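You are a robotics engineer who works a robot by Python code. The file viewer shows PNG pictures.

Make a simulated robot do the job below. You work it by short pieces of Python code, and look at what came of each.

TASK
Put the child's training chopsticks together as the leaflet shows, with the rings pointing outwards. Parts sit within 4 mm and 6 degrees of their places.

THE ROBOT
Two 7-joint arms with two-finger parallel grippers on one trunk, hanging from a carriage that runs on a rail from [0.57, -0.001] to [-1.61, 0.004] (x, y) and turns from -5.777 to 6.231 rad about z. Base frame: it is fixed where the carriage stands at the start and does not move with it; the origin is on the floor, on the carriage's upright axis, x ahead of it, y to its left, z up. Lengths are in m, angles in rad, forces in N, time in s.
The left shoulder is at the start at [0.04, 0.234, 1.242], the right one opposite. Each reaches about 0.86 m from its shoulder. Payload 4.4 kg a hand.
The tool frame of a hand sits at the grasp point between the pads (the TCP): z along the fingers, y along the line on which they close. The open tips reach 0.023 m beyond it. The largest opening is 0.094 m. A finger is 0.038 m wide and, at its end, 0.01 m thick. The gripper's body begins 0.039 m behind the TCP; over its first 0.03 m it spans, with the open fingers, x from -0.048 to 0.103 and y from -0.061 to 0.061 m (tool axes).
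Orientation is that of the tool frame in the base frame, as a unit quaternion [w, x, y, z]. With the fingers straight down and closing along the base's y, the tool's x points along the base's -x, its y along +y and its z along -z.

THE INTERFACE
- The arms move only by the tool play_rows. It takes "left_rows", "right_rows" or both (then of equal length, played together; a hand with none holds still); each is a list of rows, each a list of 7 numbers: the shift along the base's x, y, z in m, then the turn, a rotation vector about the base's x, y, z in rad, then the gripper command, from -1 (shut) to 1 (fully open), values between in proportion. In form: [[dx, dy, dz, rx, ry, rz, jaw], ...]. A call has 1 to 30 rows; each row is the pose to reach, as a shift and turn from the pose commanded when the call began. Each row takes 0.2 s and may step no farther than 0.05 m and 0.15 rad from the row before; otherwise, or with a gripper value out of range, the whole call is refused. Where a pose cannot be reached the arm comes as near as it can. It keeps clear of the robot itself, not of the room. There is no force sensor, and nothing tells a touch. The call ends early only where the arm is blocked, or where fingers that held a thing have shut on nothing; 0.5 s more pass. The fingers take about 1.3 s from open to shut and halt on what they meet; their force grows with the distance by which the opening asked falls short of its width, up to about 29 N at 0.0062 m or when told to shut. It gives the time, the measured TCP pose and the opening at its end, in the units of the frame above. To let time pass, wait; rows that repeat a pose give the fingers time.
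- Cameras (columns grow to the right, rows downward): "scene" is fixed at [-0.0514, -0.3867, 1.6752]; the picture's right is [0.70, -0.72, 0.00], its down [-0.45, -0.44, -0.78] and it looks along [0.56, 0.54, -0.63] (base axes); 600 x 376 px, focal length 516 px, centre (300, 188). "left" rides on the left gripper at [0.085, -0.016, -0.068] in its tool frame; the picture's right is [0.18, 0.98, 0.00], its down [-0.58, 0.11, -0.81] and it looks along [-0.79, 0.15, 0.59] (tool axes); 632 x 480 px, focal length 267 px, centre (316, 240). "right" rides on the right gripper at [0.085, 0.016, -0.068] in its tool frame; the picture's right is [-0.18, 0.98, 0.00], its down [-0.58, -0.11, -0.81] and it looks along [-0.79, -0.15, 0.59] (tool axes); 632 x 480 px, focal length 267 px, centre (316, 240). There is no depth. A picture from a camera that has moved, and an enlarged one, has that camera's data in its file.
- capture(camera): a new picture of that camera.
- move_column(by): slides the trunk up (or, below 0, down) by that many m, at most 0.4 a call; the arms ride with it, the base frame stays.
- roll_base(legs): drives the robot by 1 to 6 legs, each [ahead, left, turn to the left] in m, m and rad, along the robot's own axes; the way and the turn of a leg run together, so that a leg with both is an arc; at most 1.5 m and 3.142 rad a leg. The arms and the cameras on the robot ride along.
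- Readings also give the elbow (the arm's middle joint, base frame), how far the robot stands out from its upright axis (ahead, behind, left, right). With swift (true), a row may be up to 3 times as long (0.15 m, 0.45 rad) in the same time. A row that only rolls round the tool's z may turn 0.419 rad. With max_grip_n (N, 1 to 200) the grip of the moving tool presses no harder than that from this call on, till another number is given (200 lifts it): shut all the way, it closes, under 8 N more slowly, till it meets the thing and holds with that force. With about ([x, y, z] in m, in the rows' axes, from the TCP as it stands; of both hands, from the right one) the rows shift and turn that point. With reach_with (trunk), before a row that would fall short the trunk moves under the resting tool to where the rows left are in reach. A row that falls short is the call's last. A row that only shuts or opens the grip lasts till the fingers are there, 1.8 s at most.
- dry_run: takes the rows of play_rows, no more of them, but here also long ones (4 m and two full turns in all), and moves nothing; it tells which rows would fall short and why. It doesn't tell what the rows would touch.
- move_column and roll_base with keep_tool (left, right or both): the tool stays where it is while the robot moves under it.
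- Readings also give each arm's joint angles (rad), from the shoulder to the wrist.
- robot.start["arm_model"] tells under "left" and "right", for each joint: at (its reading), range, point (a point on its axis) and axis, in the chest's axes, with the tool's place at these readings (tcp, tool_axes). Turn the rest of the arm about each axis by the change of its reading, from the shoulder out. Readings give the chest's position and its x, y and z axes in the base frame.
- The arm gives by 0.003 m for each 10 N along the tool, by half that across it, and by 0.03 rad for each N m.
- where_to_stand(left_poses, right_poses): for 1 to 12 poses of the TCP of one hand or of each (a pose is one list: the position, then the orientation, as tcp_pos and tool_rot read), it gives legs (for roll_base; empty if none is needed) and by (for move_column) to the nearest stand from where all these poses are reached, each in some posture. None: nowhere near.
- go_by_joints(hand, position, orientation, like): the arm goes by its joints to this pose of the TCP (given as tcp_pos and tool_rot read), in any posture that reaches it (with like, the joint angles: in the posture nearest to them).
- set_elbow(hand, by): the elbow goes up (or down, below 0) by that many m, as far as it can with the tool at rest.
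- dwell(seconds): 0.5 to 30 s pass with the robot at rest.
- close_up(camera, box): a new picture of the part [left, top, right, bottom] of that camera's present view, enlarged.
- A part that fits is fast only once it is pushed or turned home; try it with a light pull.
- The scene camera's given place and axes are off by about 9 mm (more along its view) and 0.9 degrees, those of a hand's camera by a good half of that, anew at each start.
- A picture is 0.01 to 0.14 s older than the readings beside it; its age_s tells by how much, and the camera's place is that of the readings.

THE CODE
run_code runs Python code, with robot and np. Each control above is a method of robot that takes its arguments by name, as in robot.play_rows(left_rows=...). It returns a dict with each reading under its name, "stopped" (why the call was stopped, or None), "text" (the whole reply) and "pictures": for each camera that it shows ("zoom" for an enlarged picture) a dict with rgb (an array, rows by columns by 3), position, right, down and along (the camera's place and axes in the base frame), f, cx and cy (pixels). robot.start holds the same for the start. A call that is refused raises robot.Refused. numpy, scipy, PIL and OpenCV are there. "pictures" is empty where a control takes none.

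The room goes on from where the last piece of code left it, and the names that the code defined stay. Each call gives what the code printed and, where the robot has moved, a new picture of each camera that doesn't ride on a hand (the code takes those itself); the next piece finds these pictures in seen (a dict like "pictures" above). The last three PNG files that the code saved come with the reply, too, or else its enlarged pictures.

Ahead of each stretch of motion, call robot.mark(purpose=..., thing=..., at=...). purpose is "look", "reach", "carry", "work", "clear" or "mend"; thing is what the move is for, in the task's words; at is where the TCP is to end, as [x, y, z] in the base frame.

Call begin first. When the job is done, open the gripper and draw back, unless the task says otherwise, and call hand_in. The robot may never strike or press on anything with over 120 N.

Request:
begin()

```text
The code runs in /workdir/runs/start0.
time: 0.0
left_tcp_pos: [0.4235, 0.3987, 1.1308]
left_tool_rot: [0.001, 0.0, 1.0, 0.0]
left_opening: 0.0941
left_joint angles: [0.867, 1.162, -0.545, 2.046, 1.492, -2.011, 0.728]
left_elbow: [0.1845, 0.5737, 1.1553]
right_tcp_pos: [0.5093, -0.0137, 1.1428]
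right_tool_rot: [0.0, 0.0, 1.0, 0.0]
right_opening: 0.0938
right_joint angles: [1.344, 0.232, -1.086, 1.649, 1.363, -2.011, 1.316]
right_elbow: [0.4056, -0.2956, 1.1732]
trunk travel left (down, up): [-0.379, 0.391]
robot x, y, heading: [0.0022, 0.0026, -0.001]
stands out: [0.557, 0.094, 0.654, 0.367]
chest position: [-0.0001, 0.0002, 1.2431]
chest axes: [[1.0, 0.0, 0.0], [0.0, 1.0, 0.0], [0.0, 0.0, 1.0]]
at 0 s; pictures: scene
```

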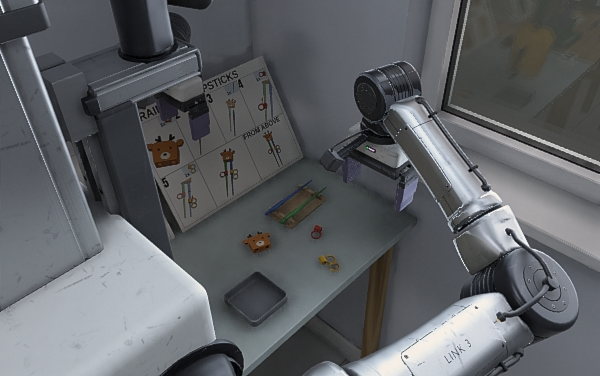

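```python
from PIL import Image
import json
def save(p,name):
    Image.fromarray(p['rgb']).save(name)
print(robot.start.keys())
print(robot.start['arm_model'])
r=robot.close_up(camera='scene',box=[130,50,320,240])
print(r['text'])
save(r['pictures']['zoom'],'z1.png')
print({k:v for k,v in r['pictures']['zoom'].items() if k!='rgb'}, r['pictures']['zoom']['rgb'].shape)
r=robot.capture(camera='left'); save(r['pictures']['left'],'l.png'); L0=r['pictures']['left']
r=robot.capture(camera='right'); save(r['pictures']['right'],'r.png'); R0=r['pictures']['right']
```

```text
dict_keys(['stopped', 'text', 'time', 'left_tcp_pos', 'left_tool_rot', 'left_opening', 'left_joint angles', 'left_elbow', 'right_tcp_pos', 'right_tool_rot', 'right_opening', 'right_joint angles', 'right_elbow', 'trunk travel left (down, up)', 'robot x, y, heading', 'stands out', 'chest position', 'chest axes', 'pictures', 'arm_model'])
{'left': {'at': [0.86795, 1.16204, -0.54384, 2.04465, 1.49261, -2.0101, 0.72745], 'range': [[-1.15192, 2.96706], [-0.40143, 2.56563], [-2.56563, 2.56563], [0.03491, 2.51327], [-2.86234, 2.86234], [-2.00713, 2.00713], [-3.00197, 3.00197]], 'point': [[0.04, 0.1614, 0.0], [0.04, 0.2343, 0.0], [0.0741, 0.3374, -0.0288], [0.1822, 0.5716, -0.0854], [0.2741, 0.5315, -0.0433], [0.4238, 0.3983, 0.0508], [0.4238, 0.3983, -0.0042]], 'axis': [[0.0, -1.0, 0.0], [0.6464, 0.0, 0.763], [-0.3033, -0.9176, 0.257], [0.2647, -0.3402, -0.9024], [-0.6761, 0.6018, -0.4251], [-0.6649, -0.7469, 0.0001], [0.0002, 0.0, 1.0]], 'slides': [False, False, False, False, False, False, False], 'tcp': [0.4238, 0.3983, -0.1112], 'tool_axes': [[-1.0, -0.0001, 0.0002], [-0.0001, 1.0, 0.0], [-0.0002, 0.0, -1.0]]}, 'right': {'at': [1.34373, 0.23248, -1.08507, 1.65003, 1.36328, -2.0101, 1.31668], 'range': [[-1.15192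, 2.96706], [-0.40143, 2.56563], [-2.56563, 2.56563], [0.03491, 2.51327], [-2.86234, 2.86234], [-2.00713, 2.00713], [-3.00197, 3.00197]], 'point': [[0.04, -0.1614, 0.0], [0.04, -0.2344, 0.0], [0.1465, -0.2602, -0.0246], [0.4046, -0.2937, -0.0692], [0.4586, -0.2075, -0.0308], [0.5089, -0.0136, 0.0633], [0.509, -0.0136, 0.0083]], 'axis': [[0.0, -1.0, 0.0], [-0.2251, 0.0, -0.9743], [0.9481, -0.2304, -0.219], [0.0943, -0.4543, 0.8859], [0.2275, 0.8761, 0.4251], [0.9678, -0.2516, 0.0005], [0.0004, -0.0003, -1.0]], 'slides': [False, False, False, False, False, False, False], 'tcp': [0.509, -0.0136, -0.0987], 'tool_axes': [[-1.0, 0.0001, -0.0004], [0.0001, 1.0, -0.0003], [0.0004, -0.0003, -1.0]]}}
1.98 times; it has an f, cx and cy of its own
{'position': array([-0.0514, -0.3867,  1.6752]), 'right': array([ 0.696, -0.718,  0.   ]), 'down': array([-0.4536, -0.4397, -0.7752]), 'along': array([ 0.5566,  0.5395, -0.6318]), 'f': 1022.2, 'cx': 448.4, 'cy': 273.1, 'age_s': 0.032} (376, 600, 3)
at 0 s; pictures: z1.png, l.png, r.png
```

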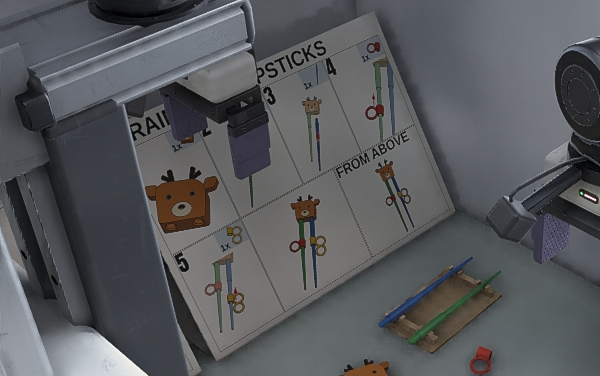

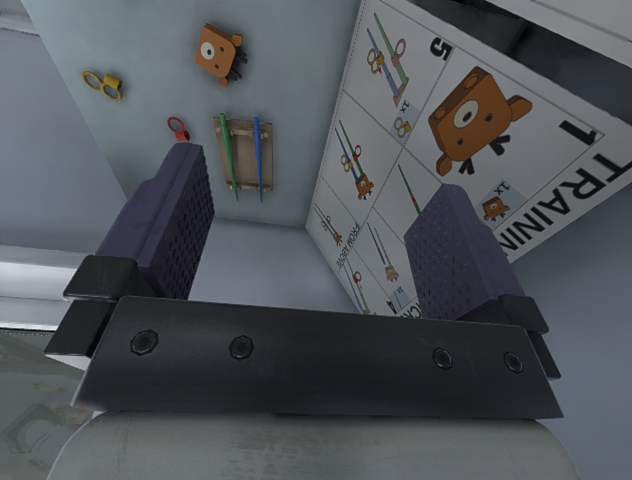

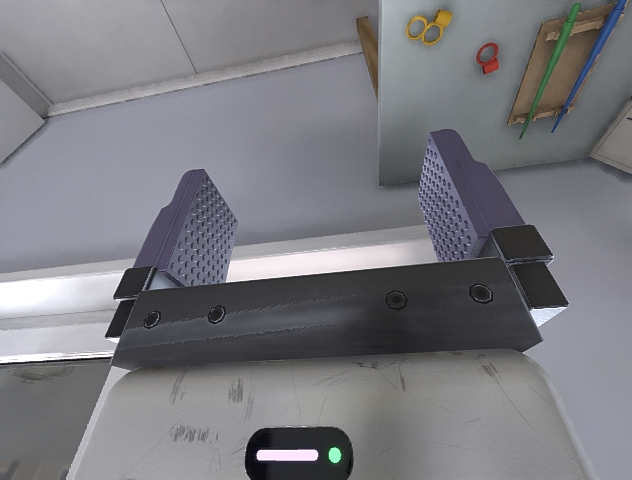

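```python
def zoom(cam,box,name=None,scale=1):
    r=robot.close_up(camera=cam,box=box); p=r['pictures']['zoom']
    if name:
        im=Image.fromarray(p['rgb'])
        if scale!=1: im=im.resize((int(im.width*scale),int(im.height*scale)),Image.LANCZOS)
        im.save(name)
    return p
zoom('scene',[195,130,265,205],'a.png',2)
zoom('scene',[235,110,305,180],'b.png',2)
zoom('scene',[155,155,225,230],'c.png',2)
```

```text
at 0 s; pictures: a.png, b.png, c.png
```

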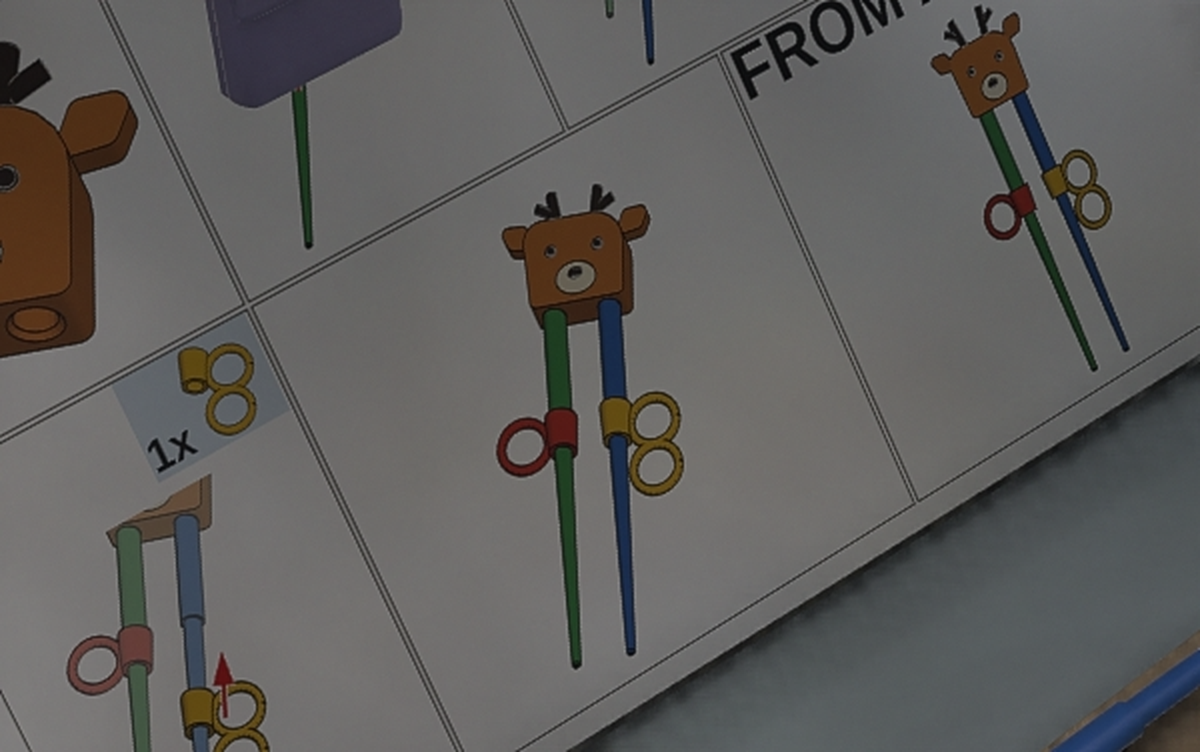

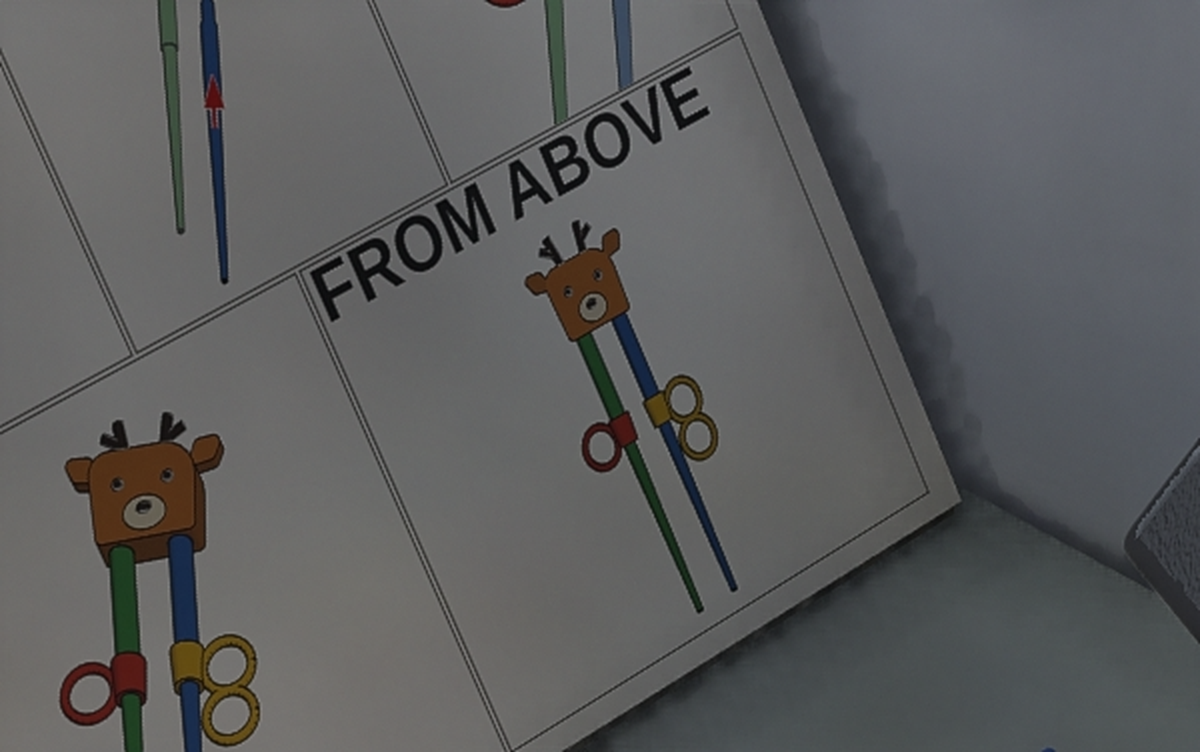

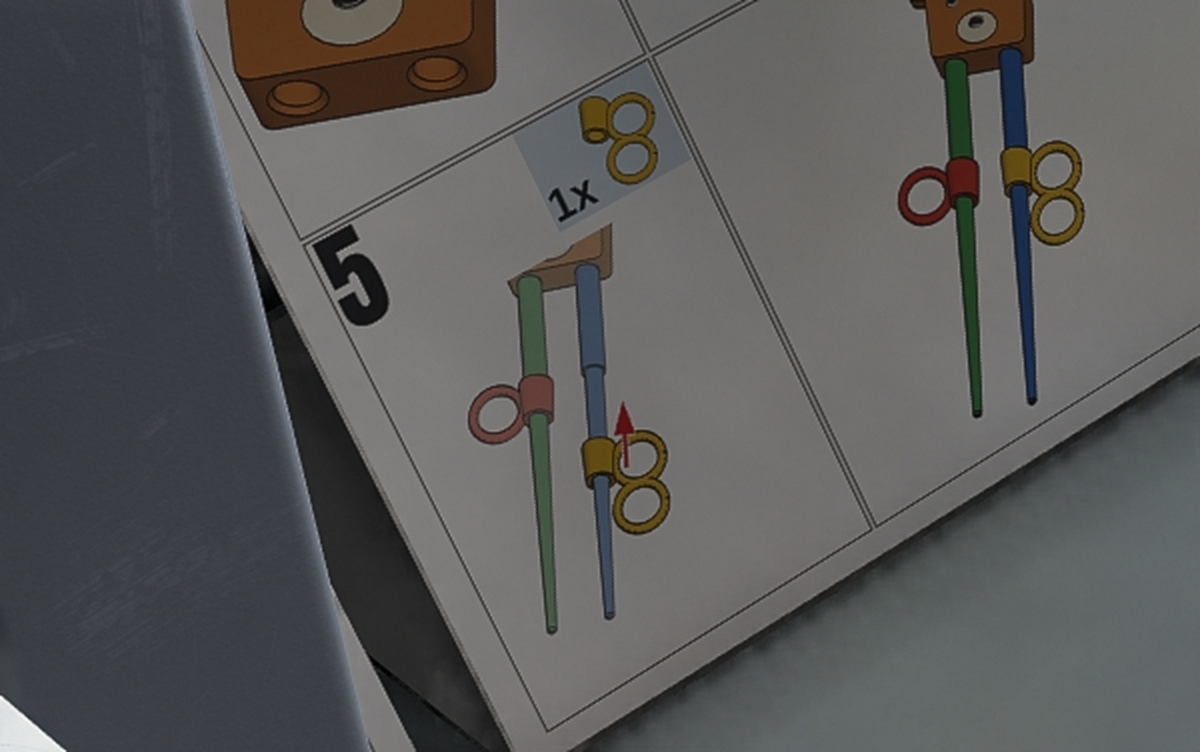

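```python
zoom('scene',[235,60,295,130],'a.png',2)
zoom('scene',[200,75,260,145],'b.png',2)
zoom('left',[400,40,560,200],'c.png',2)
```

```text
at 0 s; pictures: a.png, b.png, c.png
```

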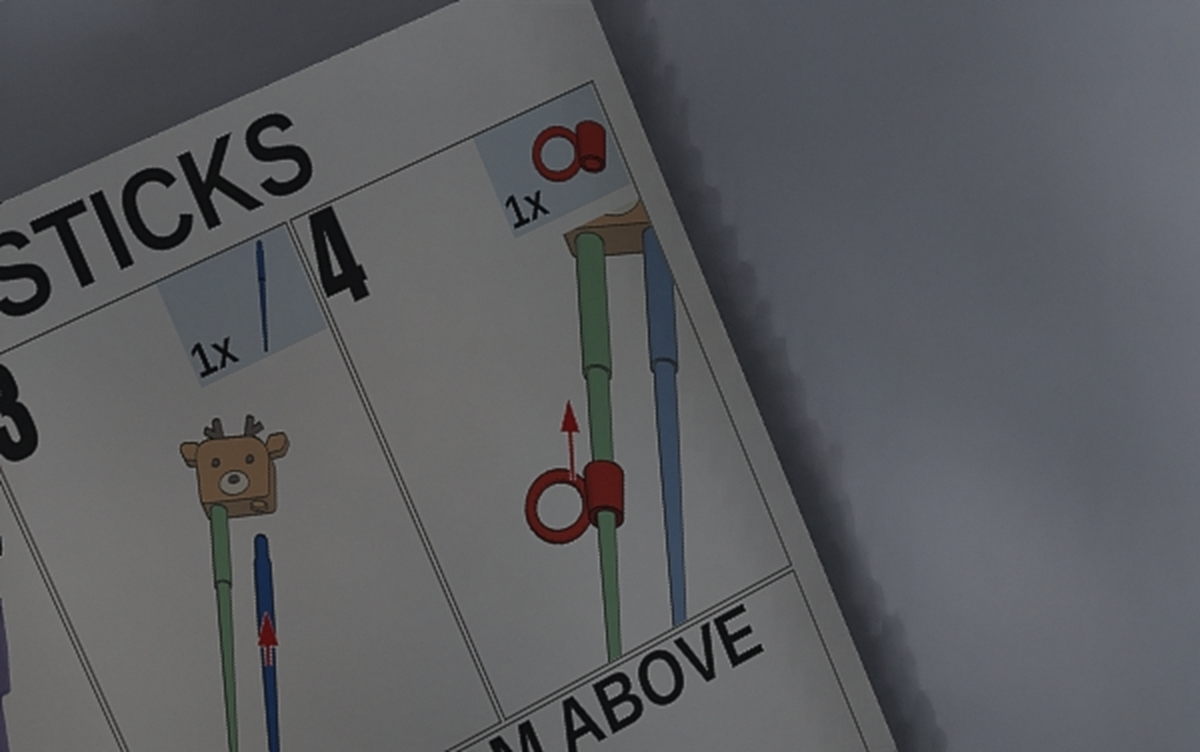

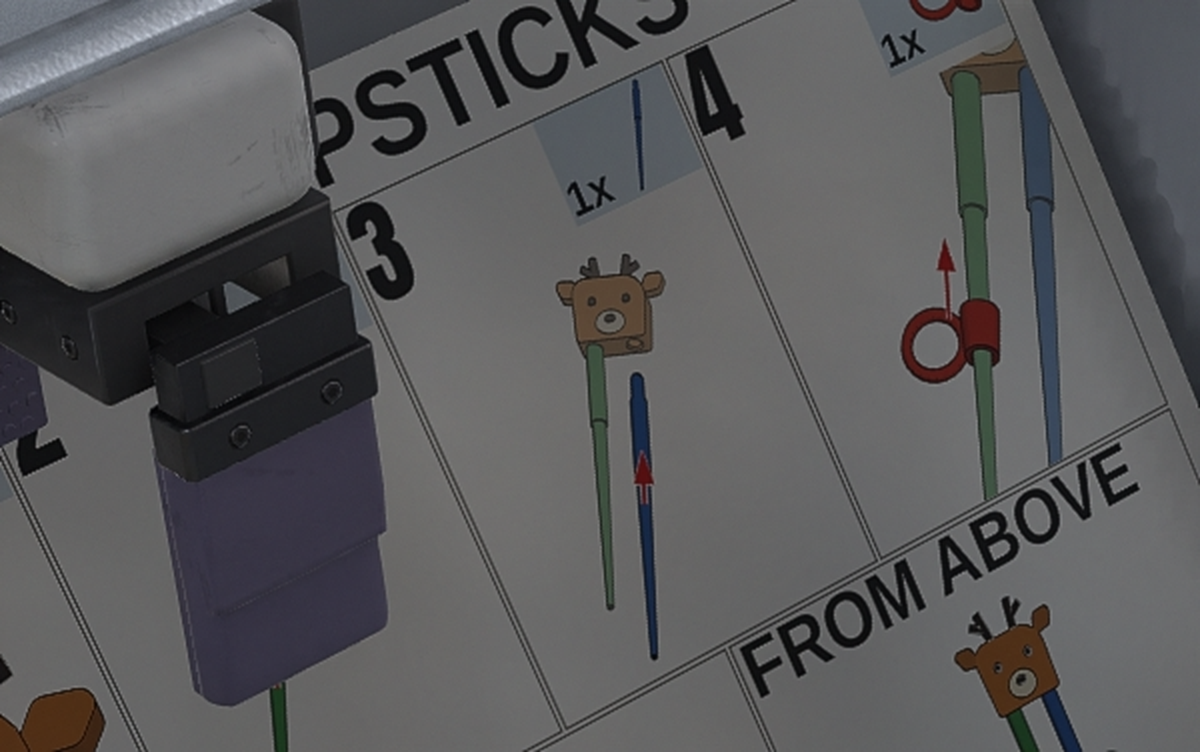

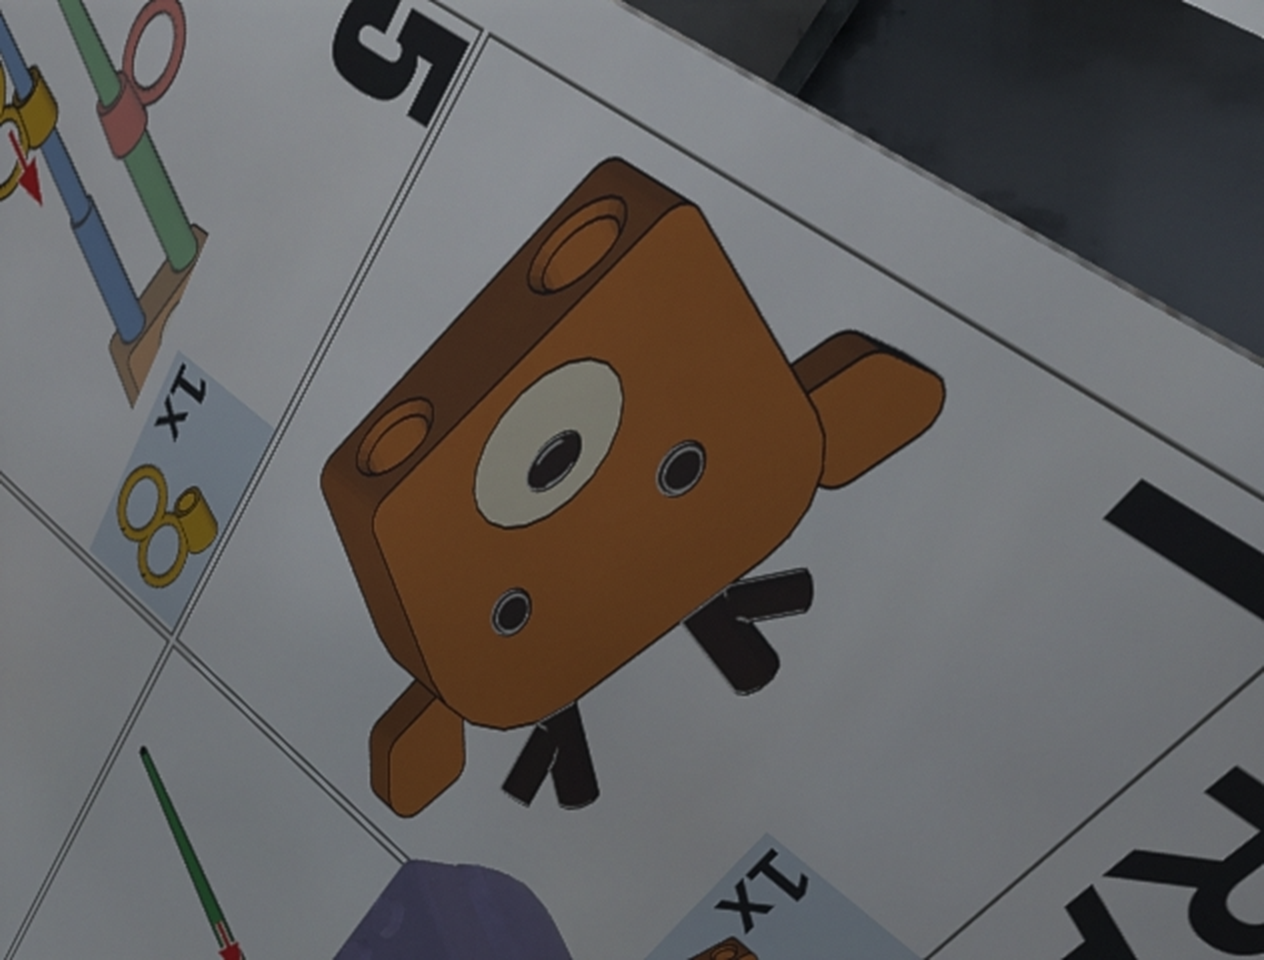

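```python
S1=zoom('scene',[230,170,350,280],'a.png',2)
Lz=zoom('left',[70,10,290,210],'b.png',2)
Rz=zoom('right',[395,0,632,150],'c.png',2)
for p in (L0,R0): print({k:v for k,v in p.items() if k!='rgb'})
```

```text
{'position': array([0.3381, 0.3826, 1.1998]), 'right': array([-1.840e-01,  9.829e-01,  2.000e-04]), 'down': array([0.5808, 0.1085, 0.8068]), 'along': array([ 0.793 ,  0.1486, -0.5908]), 'f': 266.6, 'cx': 316.0, 'cy': 240.0, 'age_s': 0.047}
{'position': array([0.4233, 0.002 , 1.2123]), 'right': array([1.852e-01, 9.827e-01, 8.000e-04]), 'down': array([ 0.5819, -0.1103,  0.8057]), 'along': array([ 0.7919, -0.1488, -0.5923]), 'f': 266.6, 'cx': 316.0, 'cy': 240.0, 'age_s': 0.039}
at 0 s; pictures: a.png, b.png, c.png
```

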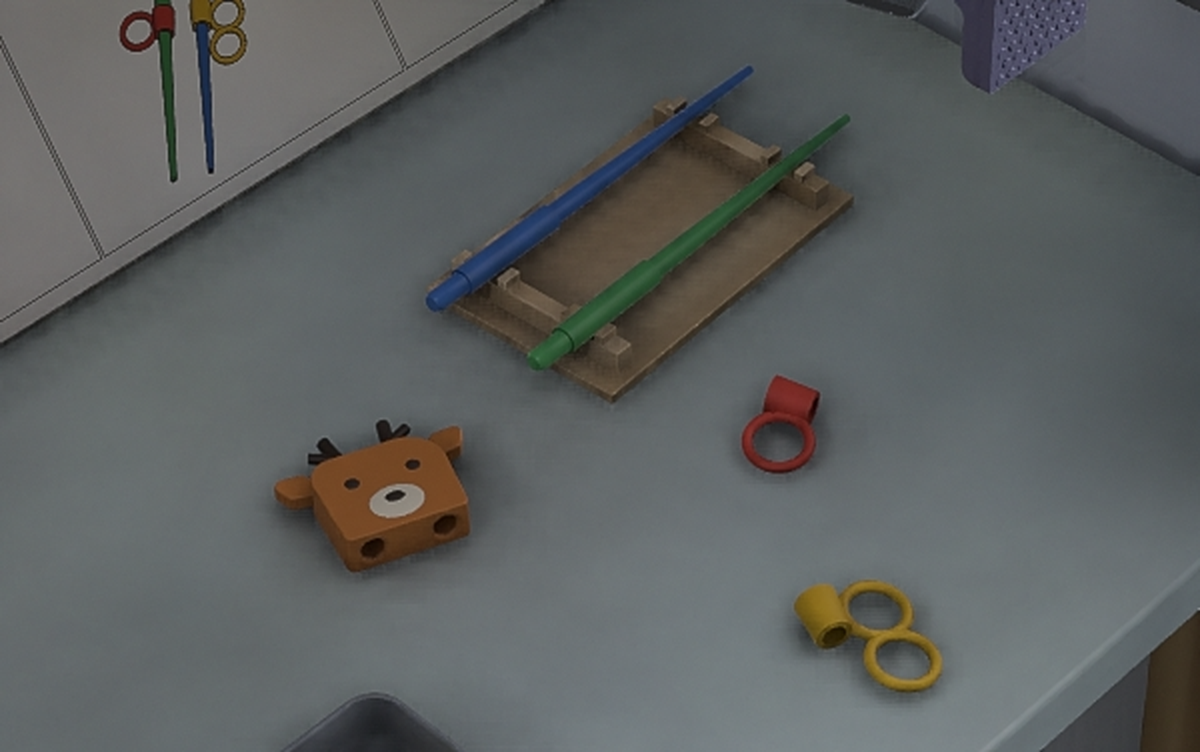

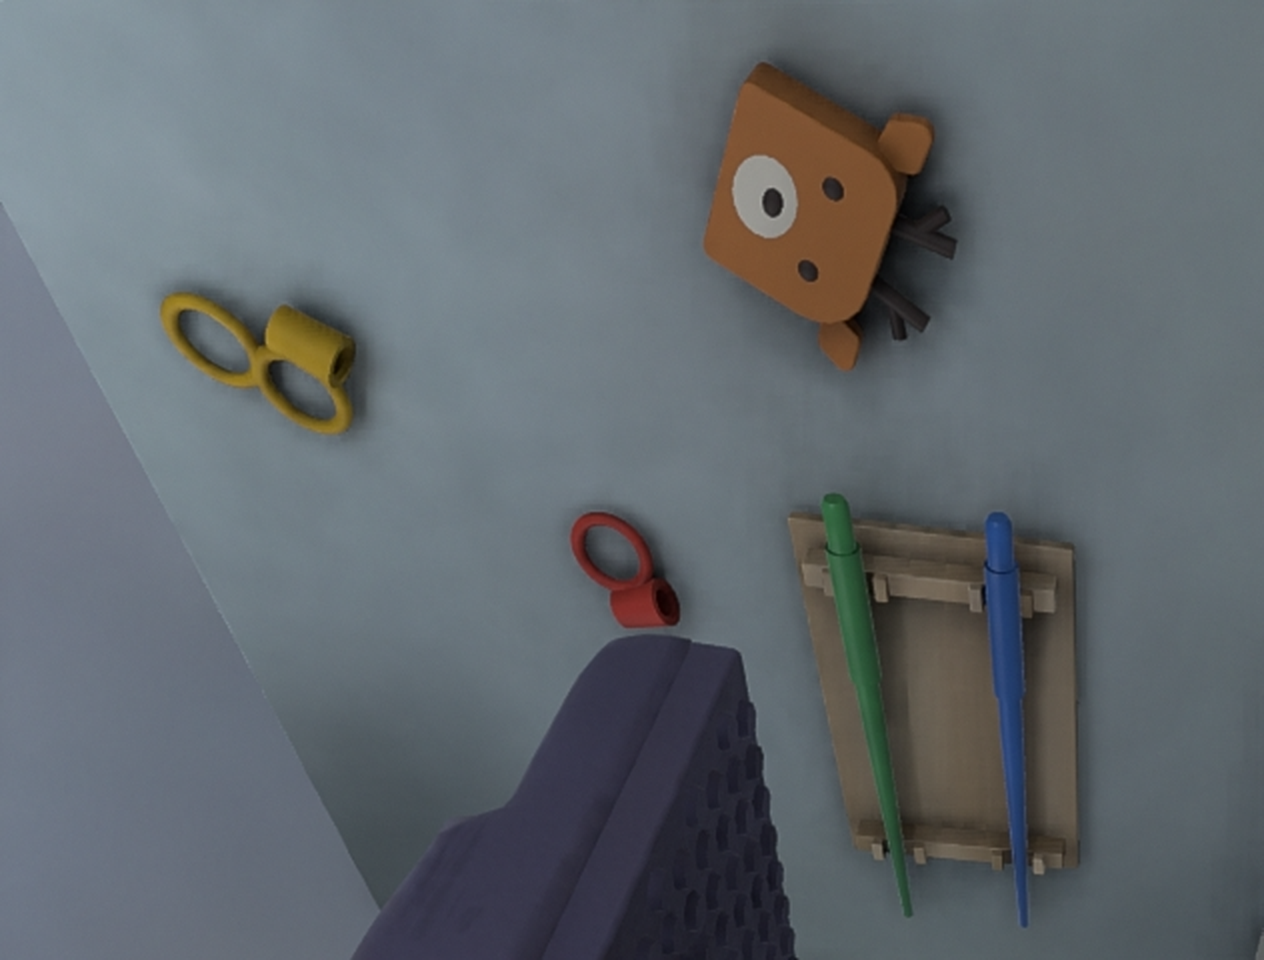

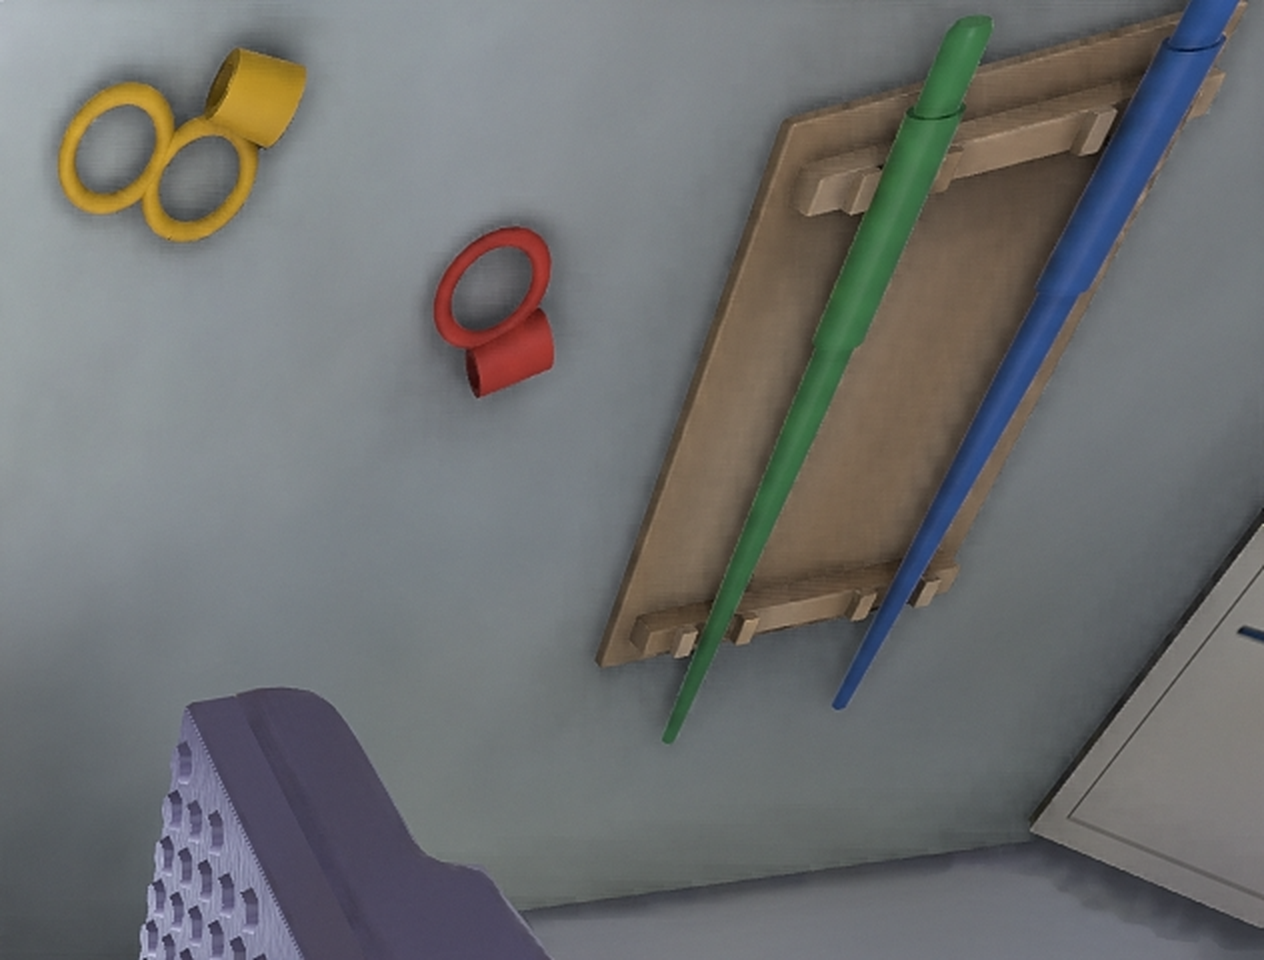

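```python
from scipy.spatial.transform import Rotation as Rot
from scipy.optimize import least_squares
np.set_printoptions(precision=4,suppress=True)
def ray(p,u,v,s=1):
    u=(u+0.5)/s-0.5; v=(v+0.5)/s-0.5
    d=np.array(p['along'])+np.array(p['right'])*(u-p['cx'])/p['f']+np.array(p['down'])*(v-p['cy'])/p['f']
    return np.array(p['position'],float),d/np.linalg.norm(d)
def proj(p,X,s=1):
    d=np.array(X)-p['position']; z=d@p['along']
    return (np.stack([p['cx']+p['f']*(d@p['right'])/z,p['cy']+p['f']*(d@p['down'])/z],-1)+0.5)*s-0.5
def tri(rays):
    A=np.zeros((3,3));b=np.zeros(3)
    for o,d in rays:
        M=np.eye(3)-np.outer(d,d);A+=M;b+=M@o
    X=np.linalg.solve(A,b)
    return X,[np.linalg.norm(np.cross(X-o,d)) for o,d in rays]
def onz(p,u,v,z,s=1):
    o,d=ray(p,u,v,s); return o+d*(z-o[2])/d[2]
pts={'gtip':[(848,118),(909,914),(668,741)],'btip':[(751,69),(1024,925),(839,707)],'ghead':[(535,361),(834,499),(975,22)],
'c1':[(613,397),(789,516),(787,122)],'c2':[(853,197),(857,848),(600,662)],'red':[(779,441),(611,551),(492,287)],'y1':[(877,608),(305,391),(199,180)],'y2':[(902,660),(212,340),(116,148)]}
for k,v in pts.items():
    rs=[ray(p,*uv,2) for p,uv in zip((S1,Lz,Rz),v)]
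    X,e=tri(rs); X2,e2=tri(rs[1:])
    print(k,X,np.array(e),'| hands',X2,np.array(e2))
pts2={'bhead':[(433,301),(998,517)],'eyeL':[(352,484),(833,188)],'eyeR':[(413,464),(808,271)],'nose':[(395,495),(772,203)]}
for k,v in pts2.items():
    rs=[ray(p,*uv,2) for p,uv in zip((S1,Lz),v)]
    print(k,*tri(rs))
```

```text
gtip [0.7504 0.2965 0.8127] [0.0067 0.0016 0.0082] | hands [0.7503 0.2961 0.8081] [0.0048 0.0048]
btip [0.7479 0.3447 0.8121] [0.0063 0.0021 0.0083] | hands [0.7481 0.3444 0.8076] [0.0051 0.0051]
ghead [0.5674 0.2828 0.8181] [0.006  0.0019 0.006 ] | hands [0.5667 0.2831 0.8131] [0.0029 0.0029]
c1 [0.5864 0.2631 0.8002] [0.0063 0.0021 0.0066] | hands [0.5858 0.2633 0.7947] [0.0034 0.0034]
c2 [0.7279 0.2739 0.7997] [0.0069 0.0025 0.0092] | hands [0.7278 0.2736 0.7947] [0.0056 0.0056]
red [0.6089 0.2043 0.8024] [0.0067 0.0021 0.0065] | hands [0.6079 0.2044 0.7974] [0.0032 0.0032]
y1 [0.5714 0.1268 0.8043] [0.0072 0.0027 0.0062] | hands [0.5696 0.1269 0.7995] [0.0028 0.0028]
y2 [0.5609 0.1064 0.8039] [0.0065 0.0025 0.0056] | hands [0.5591 0.1065 0.7997] [0.0026 0.0026]
bhead [0.5666 0.3338 0.8192] [np.float64(0.00319427588126672), np.float64(0.0031942758812666503)]
eyeL [0.4875 0.2903 0.8139] [np.float64(0.0032345157696186877), np.float64(0.003234515769618642)]
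eyeR [0.5084 0.282  0.8143] [np.float64(0.0031486214071565163), np.float64(0.0031486214071565367)]
nose [0.4933 0.2747 0.8152] [np.float64(0.003206737778595141), np.float64(0.0032067377785951023)]
at 0 s; pictures: none, as the robot has not moved
```

```python
def zoom_at(cam,base,X,k=6,name=None,scale=2):
    u,v=proj(base,X); H,W=base['rgb'].shape[:2]
    w=W/k/2;h=H/k/2
    u=min(max(u,w),W-w); v=min(max(v,h),H-h)
    return zoom(cam,[float(u-w),float(v-h),float(u+w),float(v+h)],name,scale)
S0=robot.start['pictures']['scene']
V0={}
V0['s_top']=zoom('scene',[207,211,307,274])
V0['s_ring']=zoom('scene',[275,217,375,280])
V0['s_stick']=zoom('scene',[247,172,347,235])
V0['l_top']=zoom('left',[168,14,273,94])
V0['l_yel']=zoom('left',[50,45,155,125])
V0['l_red']=zoom('left',[128,90,233,170])
V0['l_stick']=zoom('left',[180,108,306,204])
V0['r_ring']=zoom('right',[400,0,505,80])
V0['r_stick']=zoom('right',[447,0,632,141])
def show(p,name,s=2,crop=None,gain=1.0):
    a=p['rgb']
    if gain!=1: a=np.clip(a*float(gain),0,255).astype(np.uint8)
    im=Image.fromarray(a)
    if crop: im=im.crop(crop)
    im.resize((int(im.width*s),int(im.height*s)),Image.BICUBIC).save(name)
show(V0['s_top'],'a.png',gain=1.6);show(V0['l_top'],'b.png',gain=1.4);show(V0['s_ring'],'c.png',gain=1.6)
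for k,p in V0.items(): print(k,p['f'],p['cx'],p['cy'],p['position'],p['along'])
```

```text
s_top 3082.8 556.6 -137.3 [-0.0514 -0.3867  1.6752] [ 0.5566  0.5395 -0.6318]
s_ring 3082.8 150.8 -173.1 [-0.0514 -0.3867  1.6752] [ 0.5566  0.5395 -0.6318]
s_stick 3082.8 317.9 95.5 [-0.0514 -0.3867  1.6752] [ 0.5566  0.5395 -0.6318]
l_top 1599.8 889.0 1356.0 [0.3381 0.3826 1.1998] [ 0.793   0.1486 -0.5908]
l_yel 1599.8 1597.0 1170.0 [0.3381 0.3826 1.1998] [ 0.793   0.1486 -0.5908]
l_red 1599.8 1129.0 900.0 [0.3381 0.3826 1.1998] [ 0.793   0.1486 -0.5908]
l_stick 1333.2 681.0 660.0 [0.3381 0.3826 1.1998] [ 0.793   0.1486 -0.5908]
r_ring 1599.8 -503.0 1440.0 [0.4233 0.002  1.2123] [ 0.7919 -0.1488 -0.5923]
r_stick 907.7 -443.7 817.0 [0.4233 0.002  1.2123] [ 0.7919 -0.1488 -0.5923]
at 0 s; pictures: a.png, b.png, c.png
```

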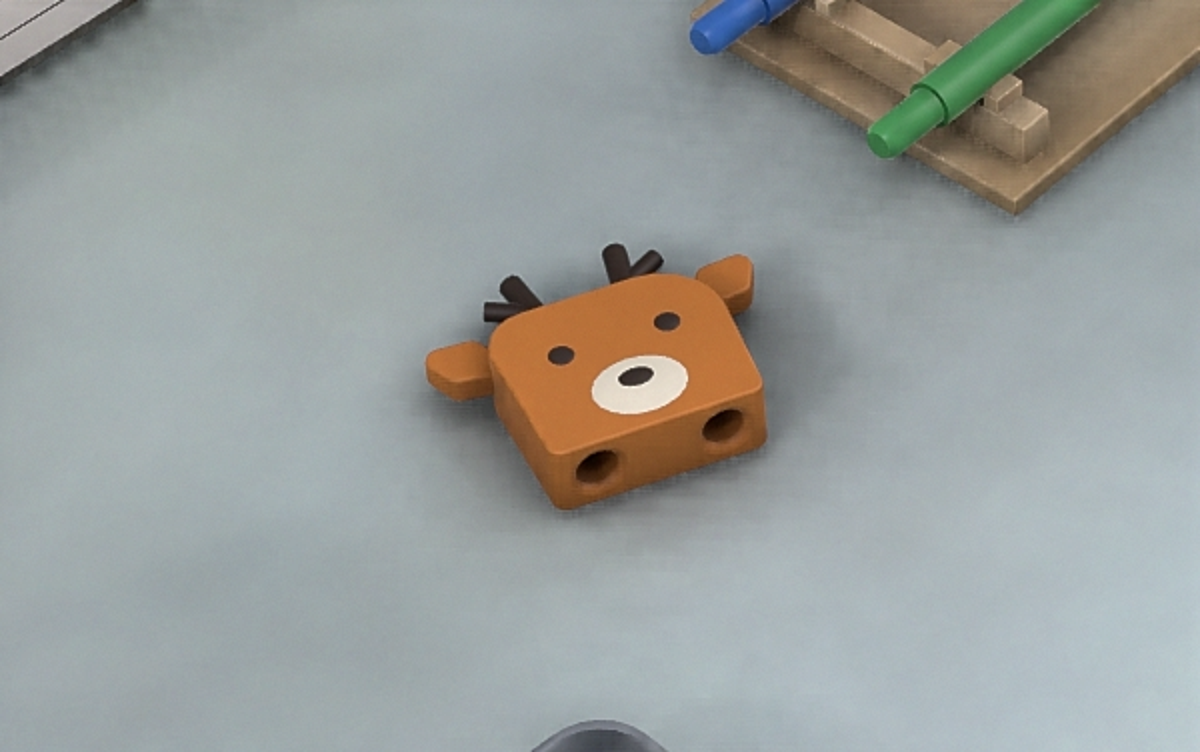

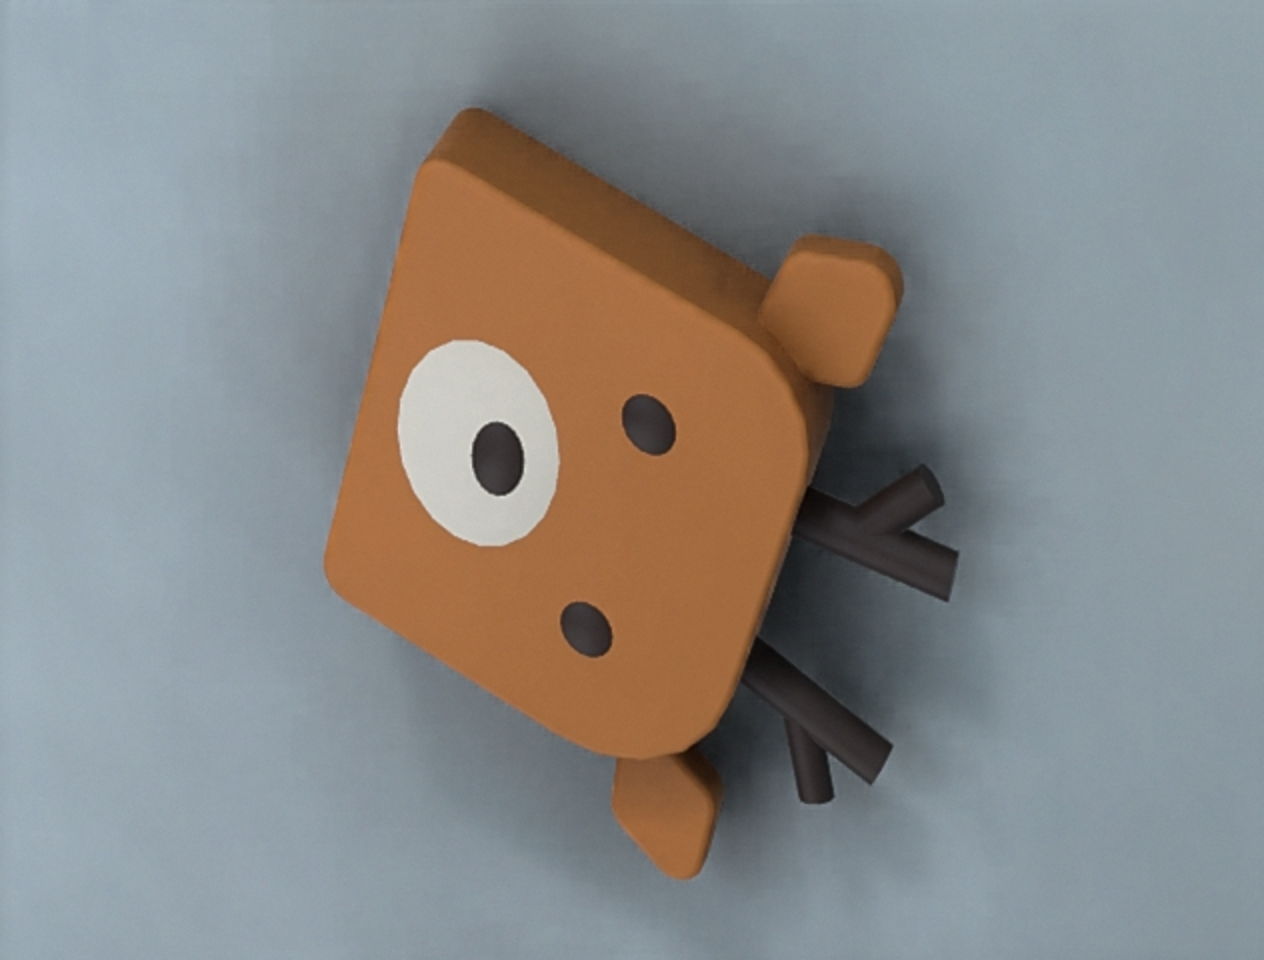

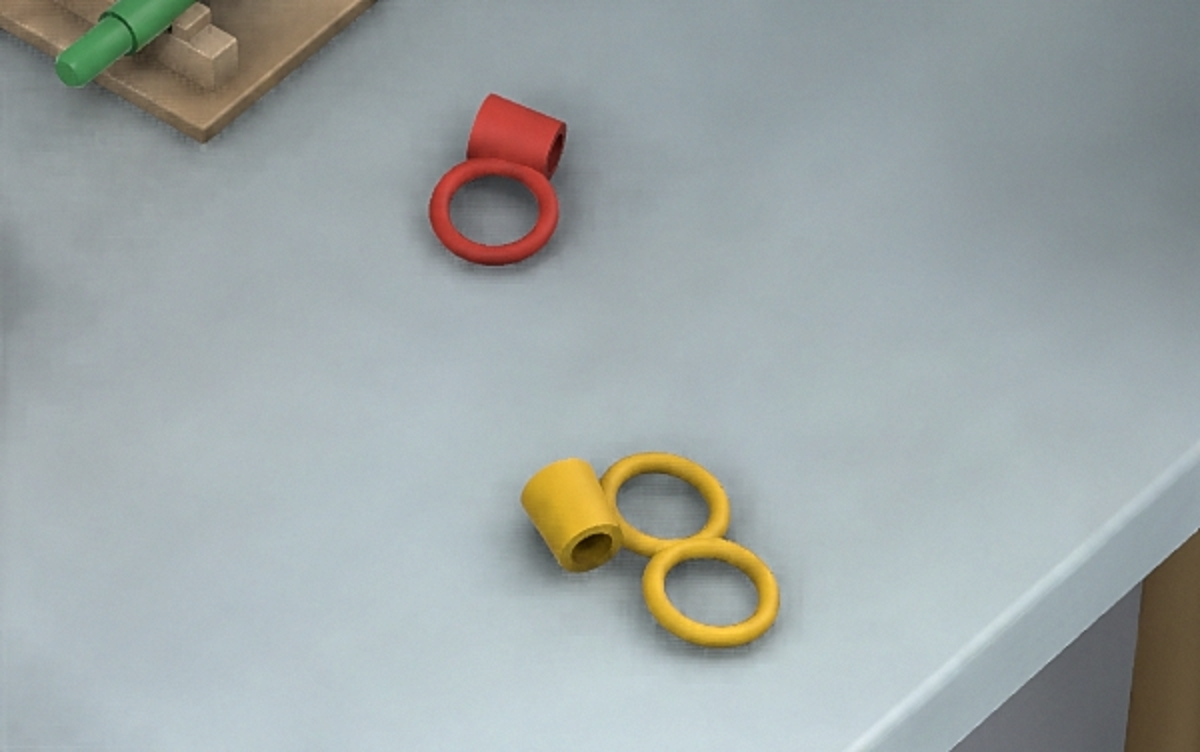

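```python
show(V0['l_yel'],'a.png',gain=1.4);show(V0['l_red'],'b.png',gain=1.4);show(V0['r_ring'],'c.png',gain=1.2)
```

```text
at 0 s; pictures: a.png, b.png, c.png
```

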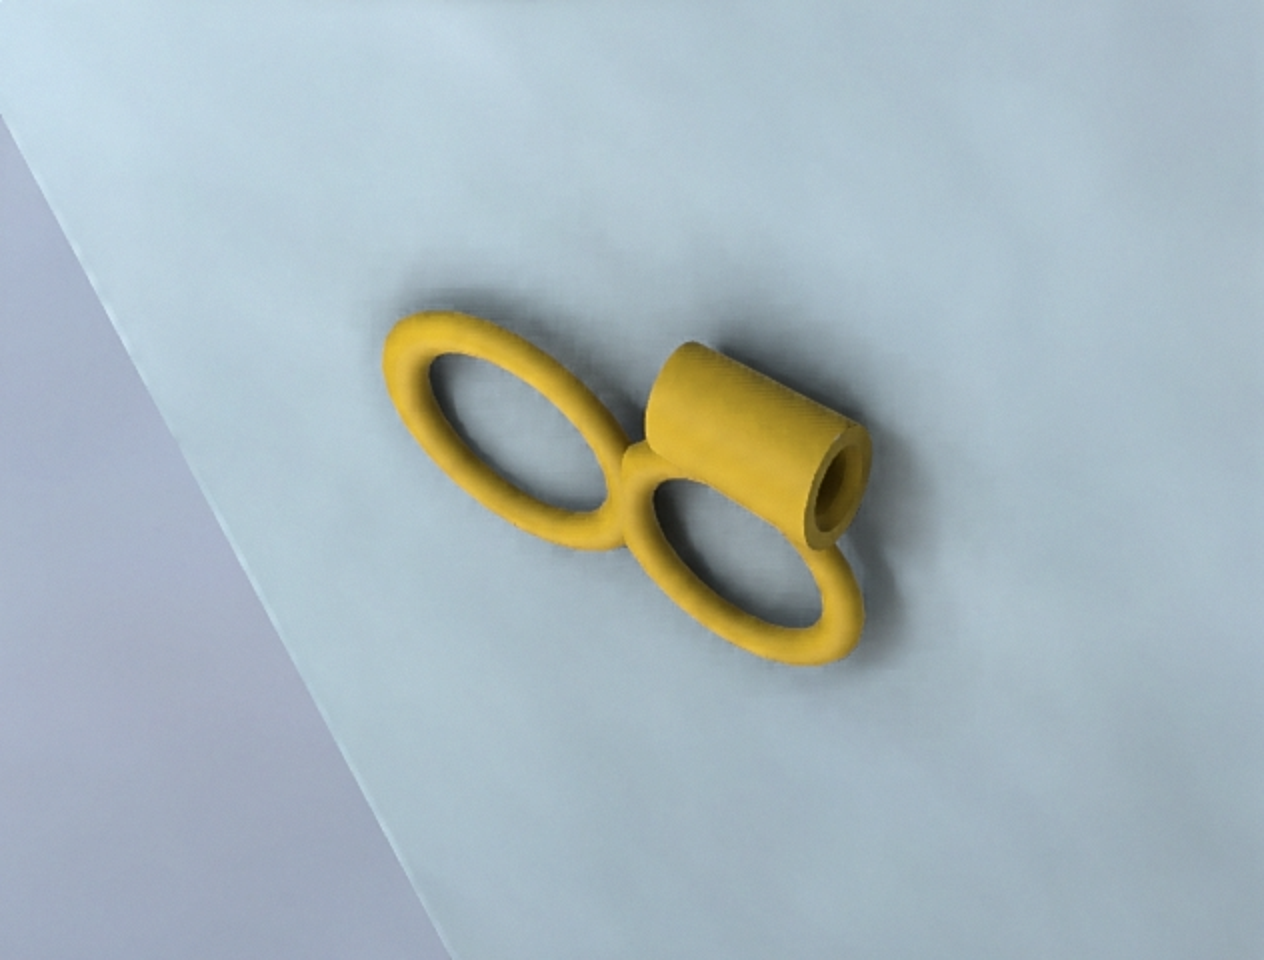

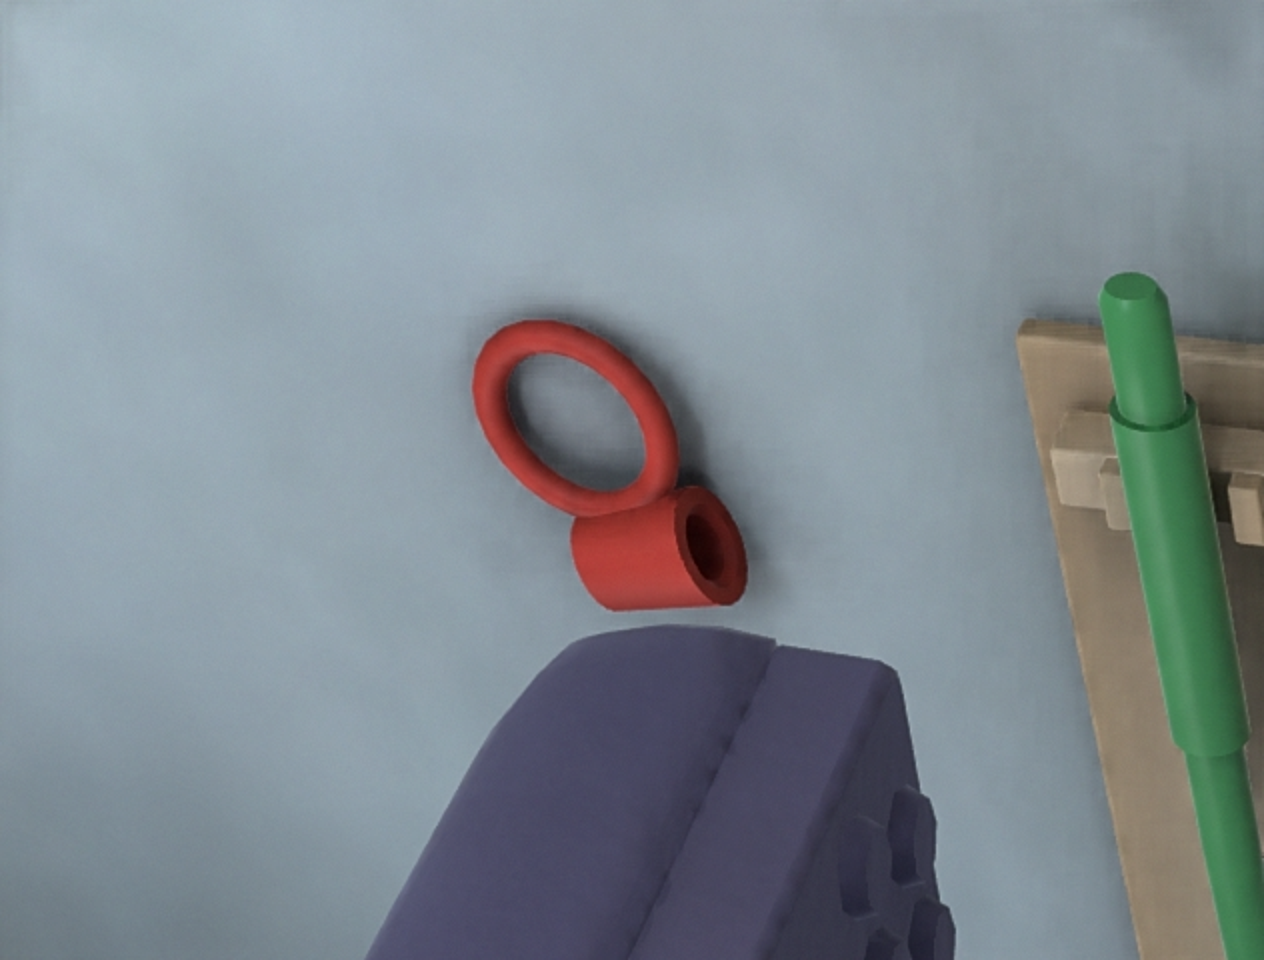

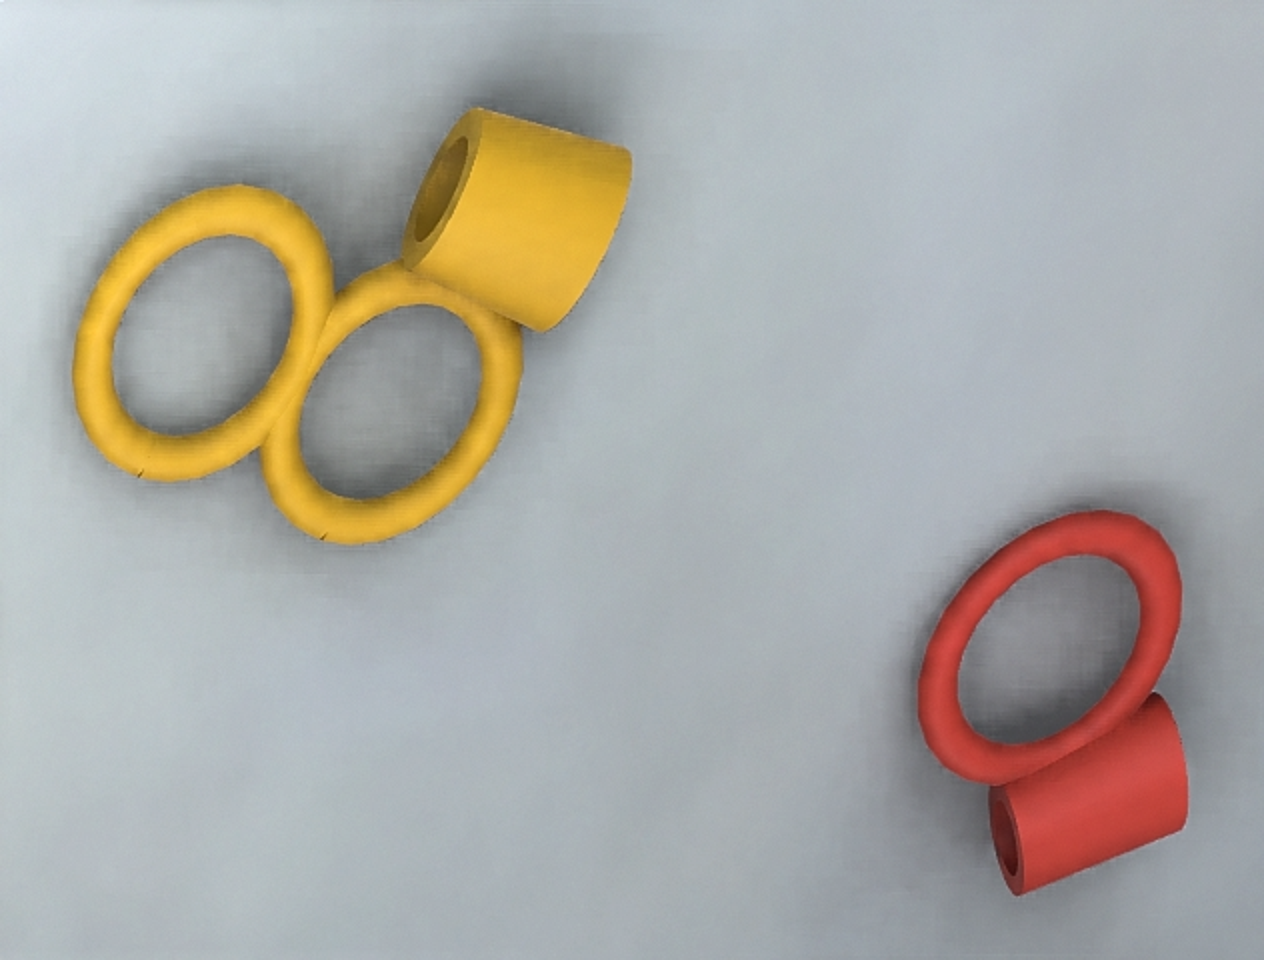

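```python
show(V0['s_stick'],'a.png',gain=1.7);show(V0['l_stick'],'b.png',gain=1.5);show(V0['r_stick'],'c.png',gain=1.3)
```

```text
at 0 s; pictures: a.png, b.png, c.png
```

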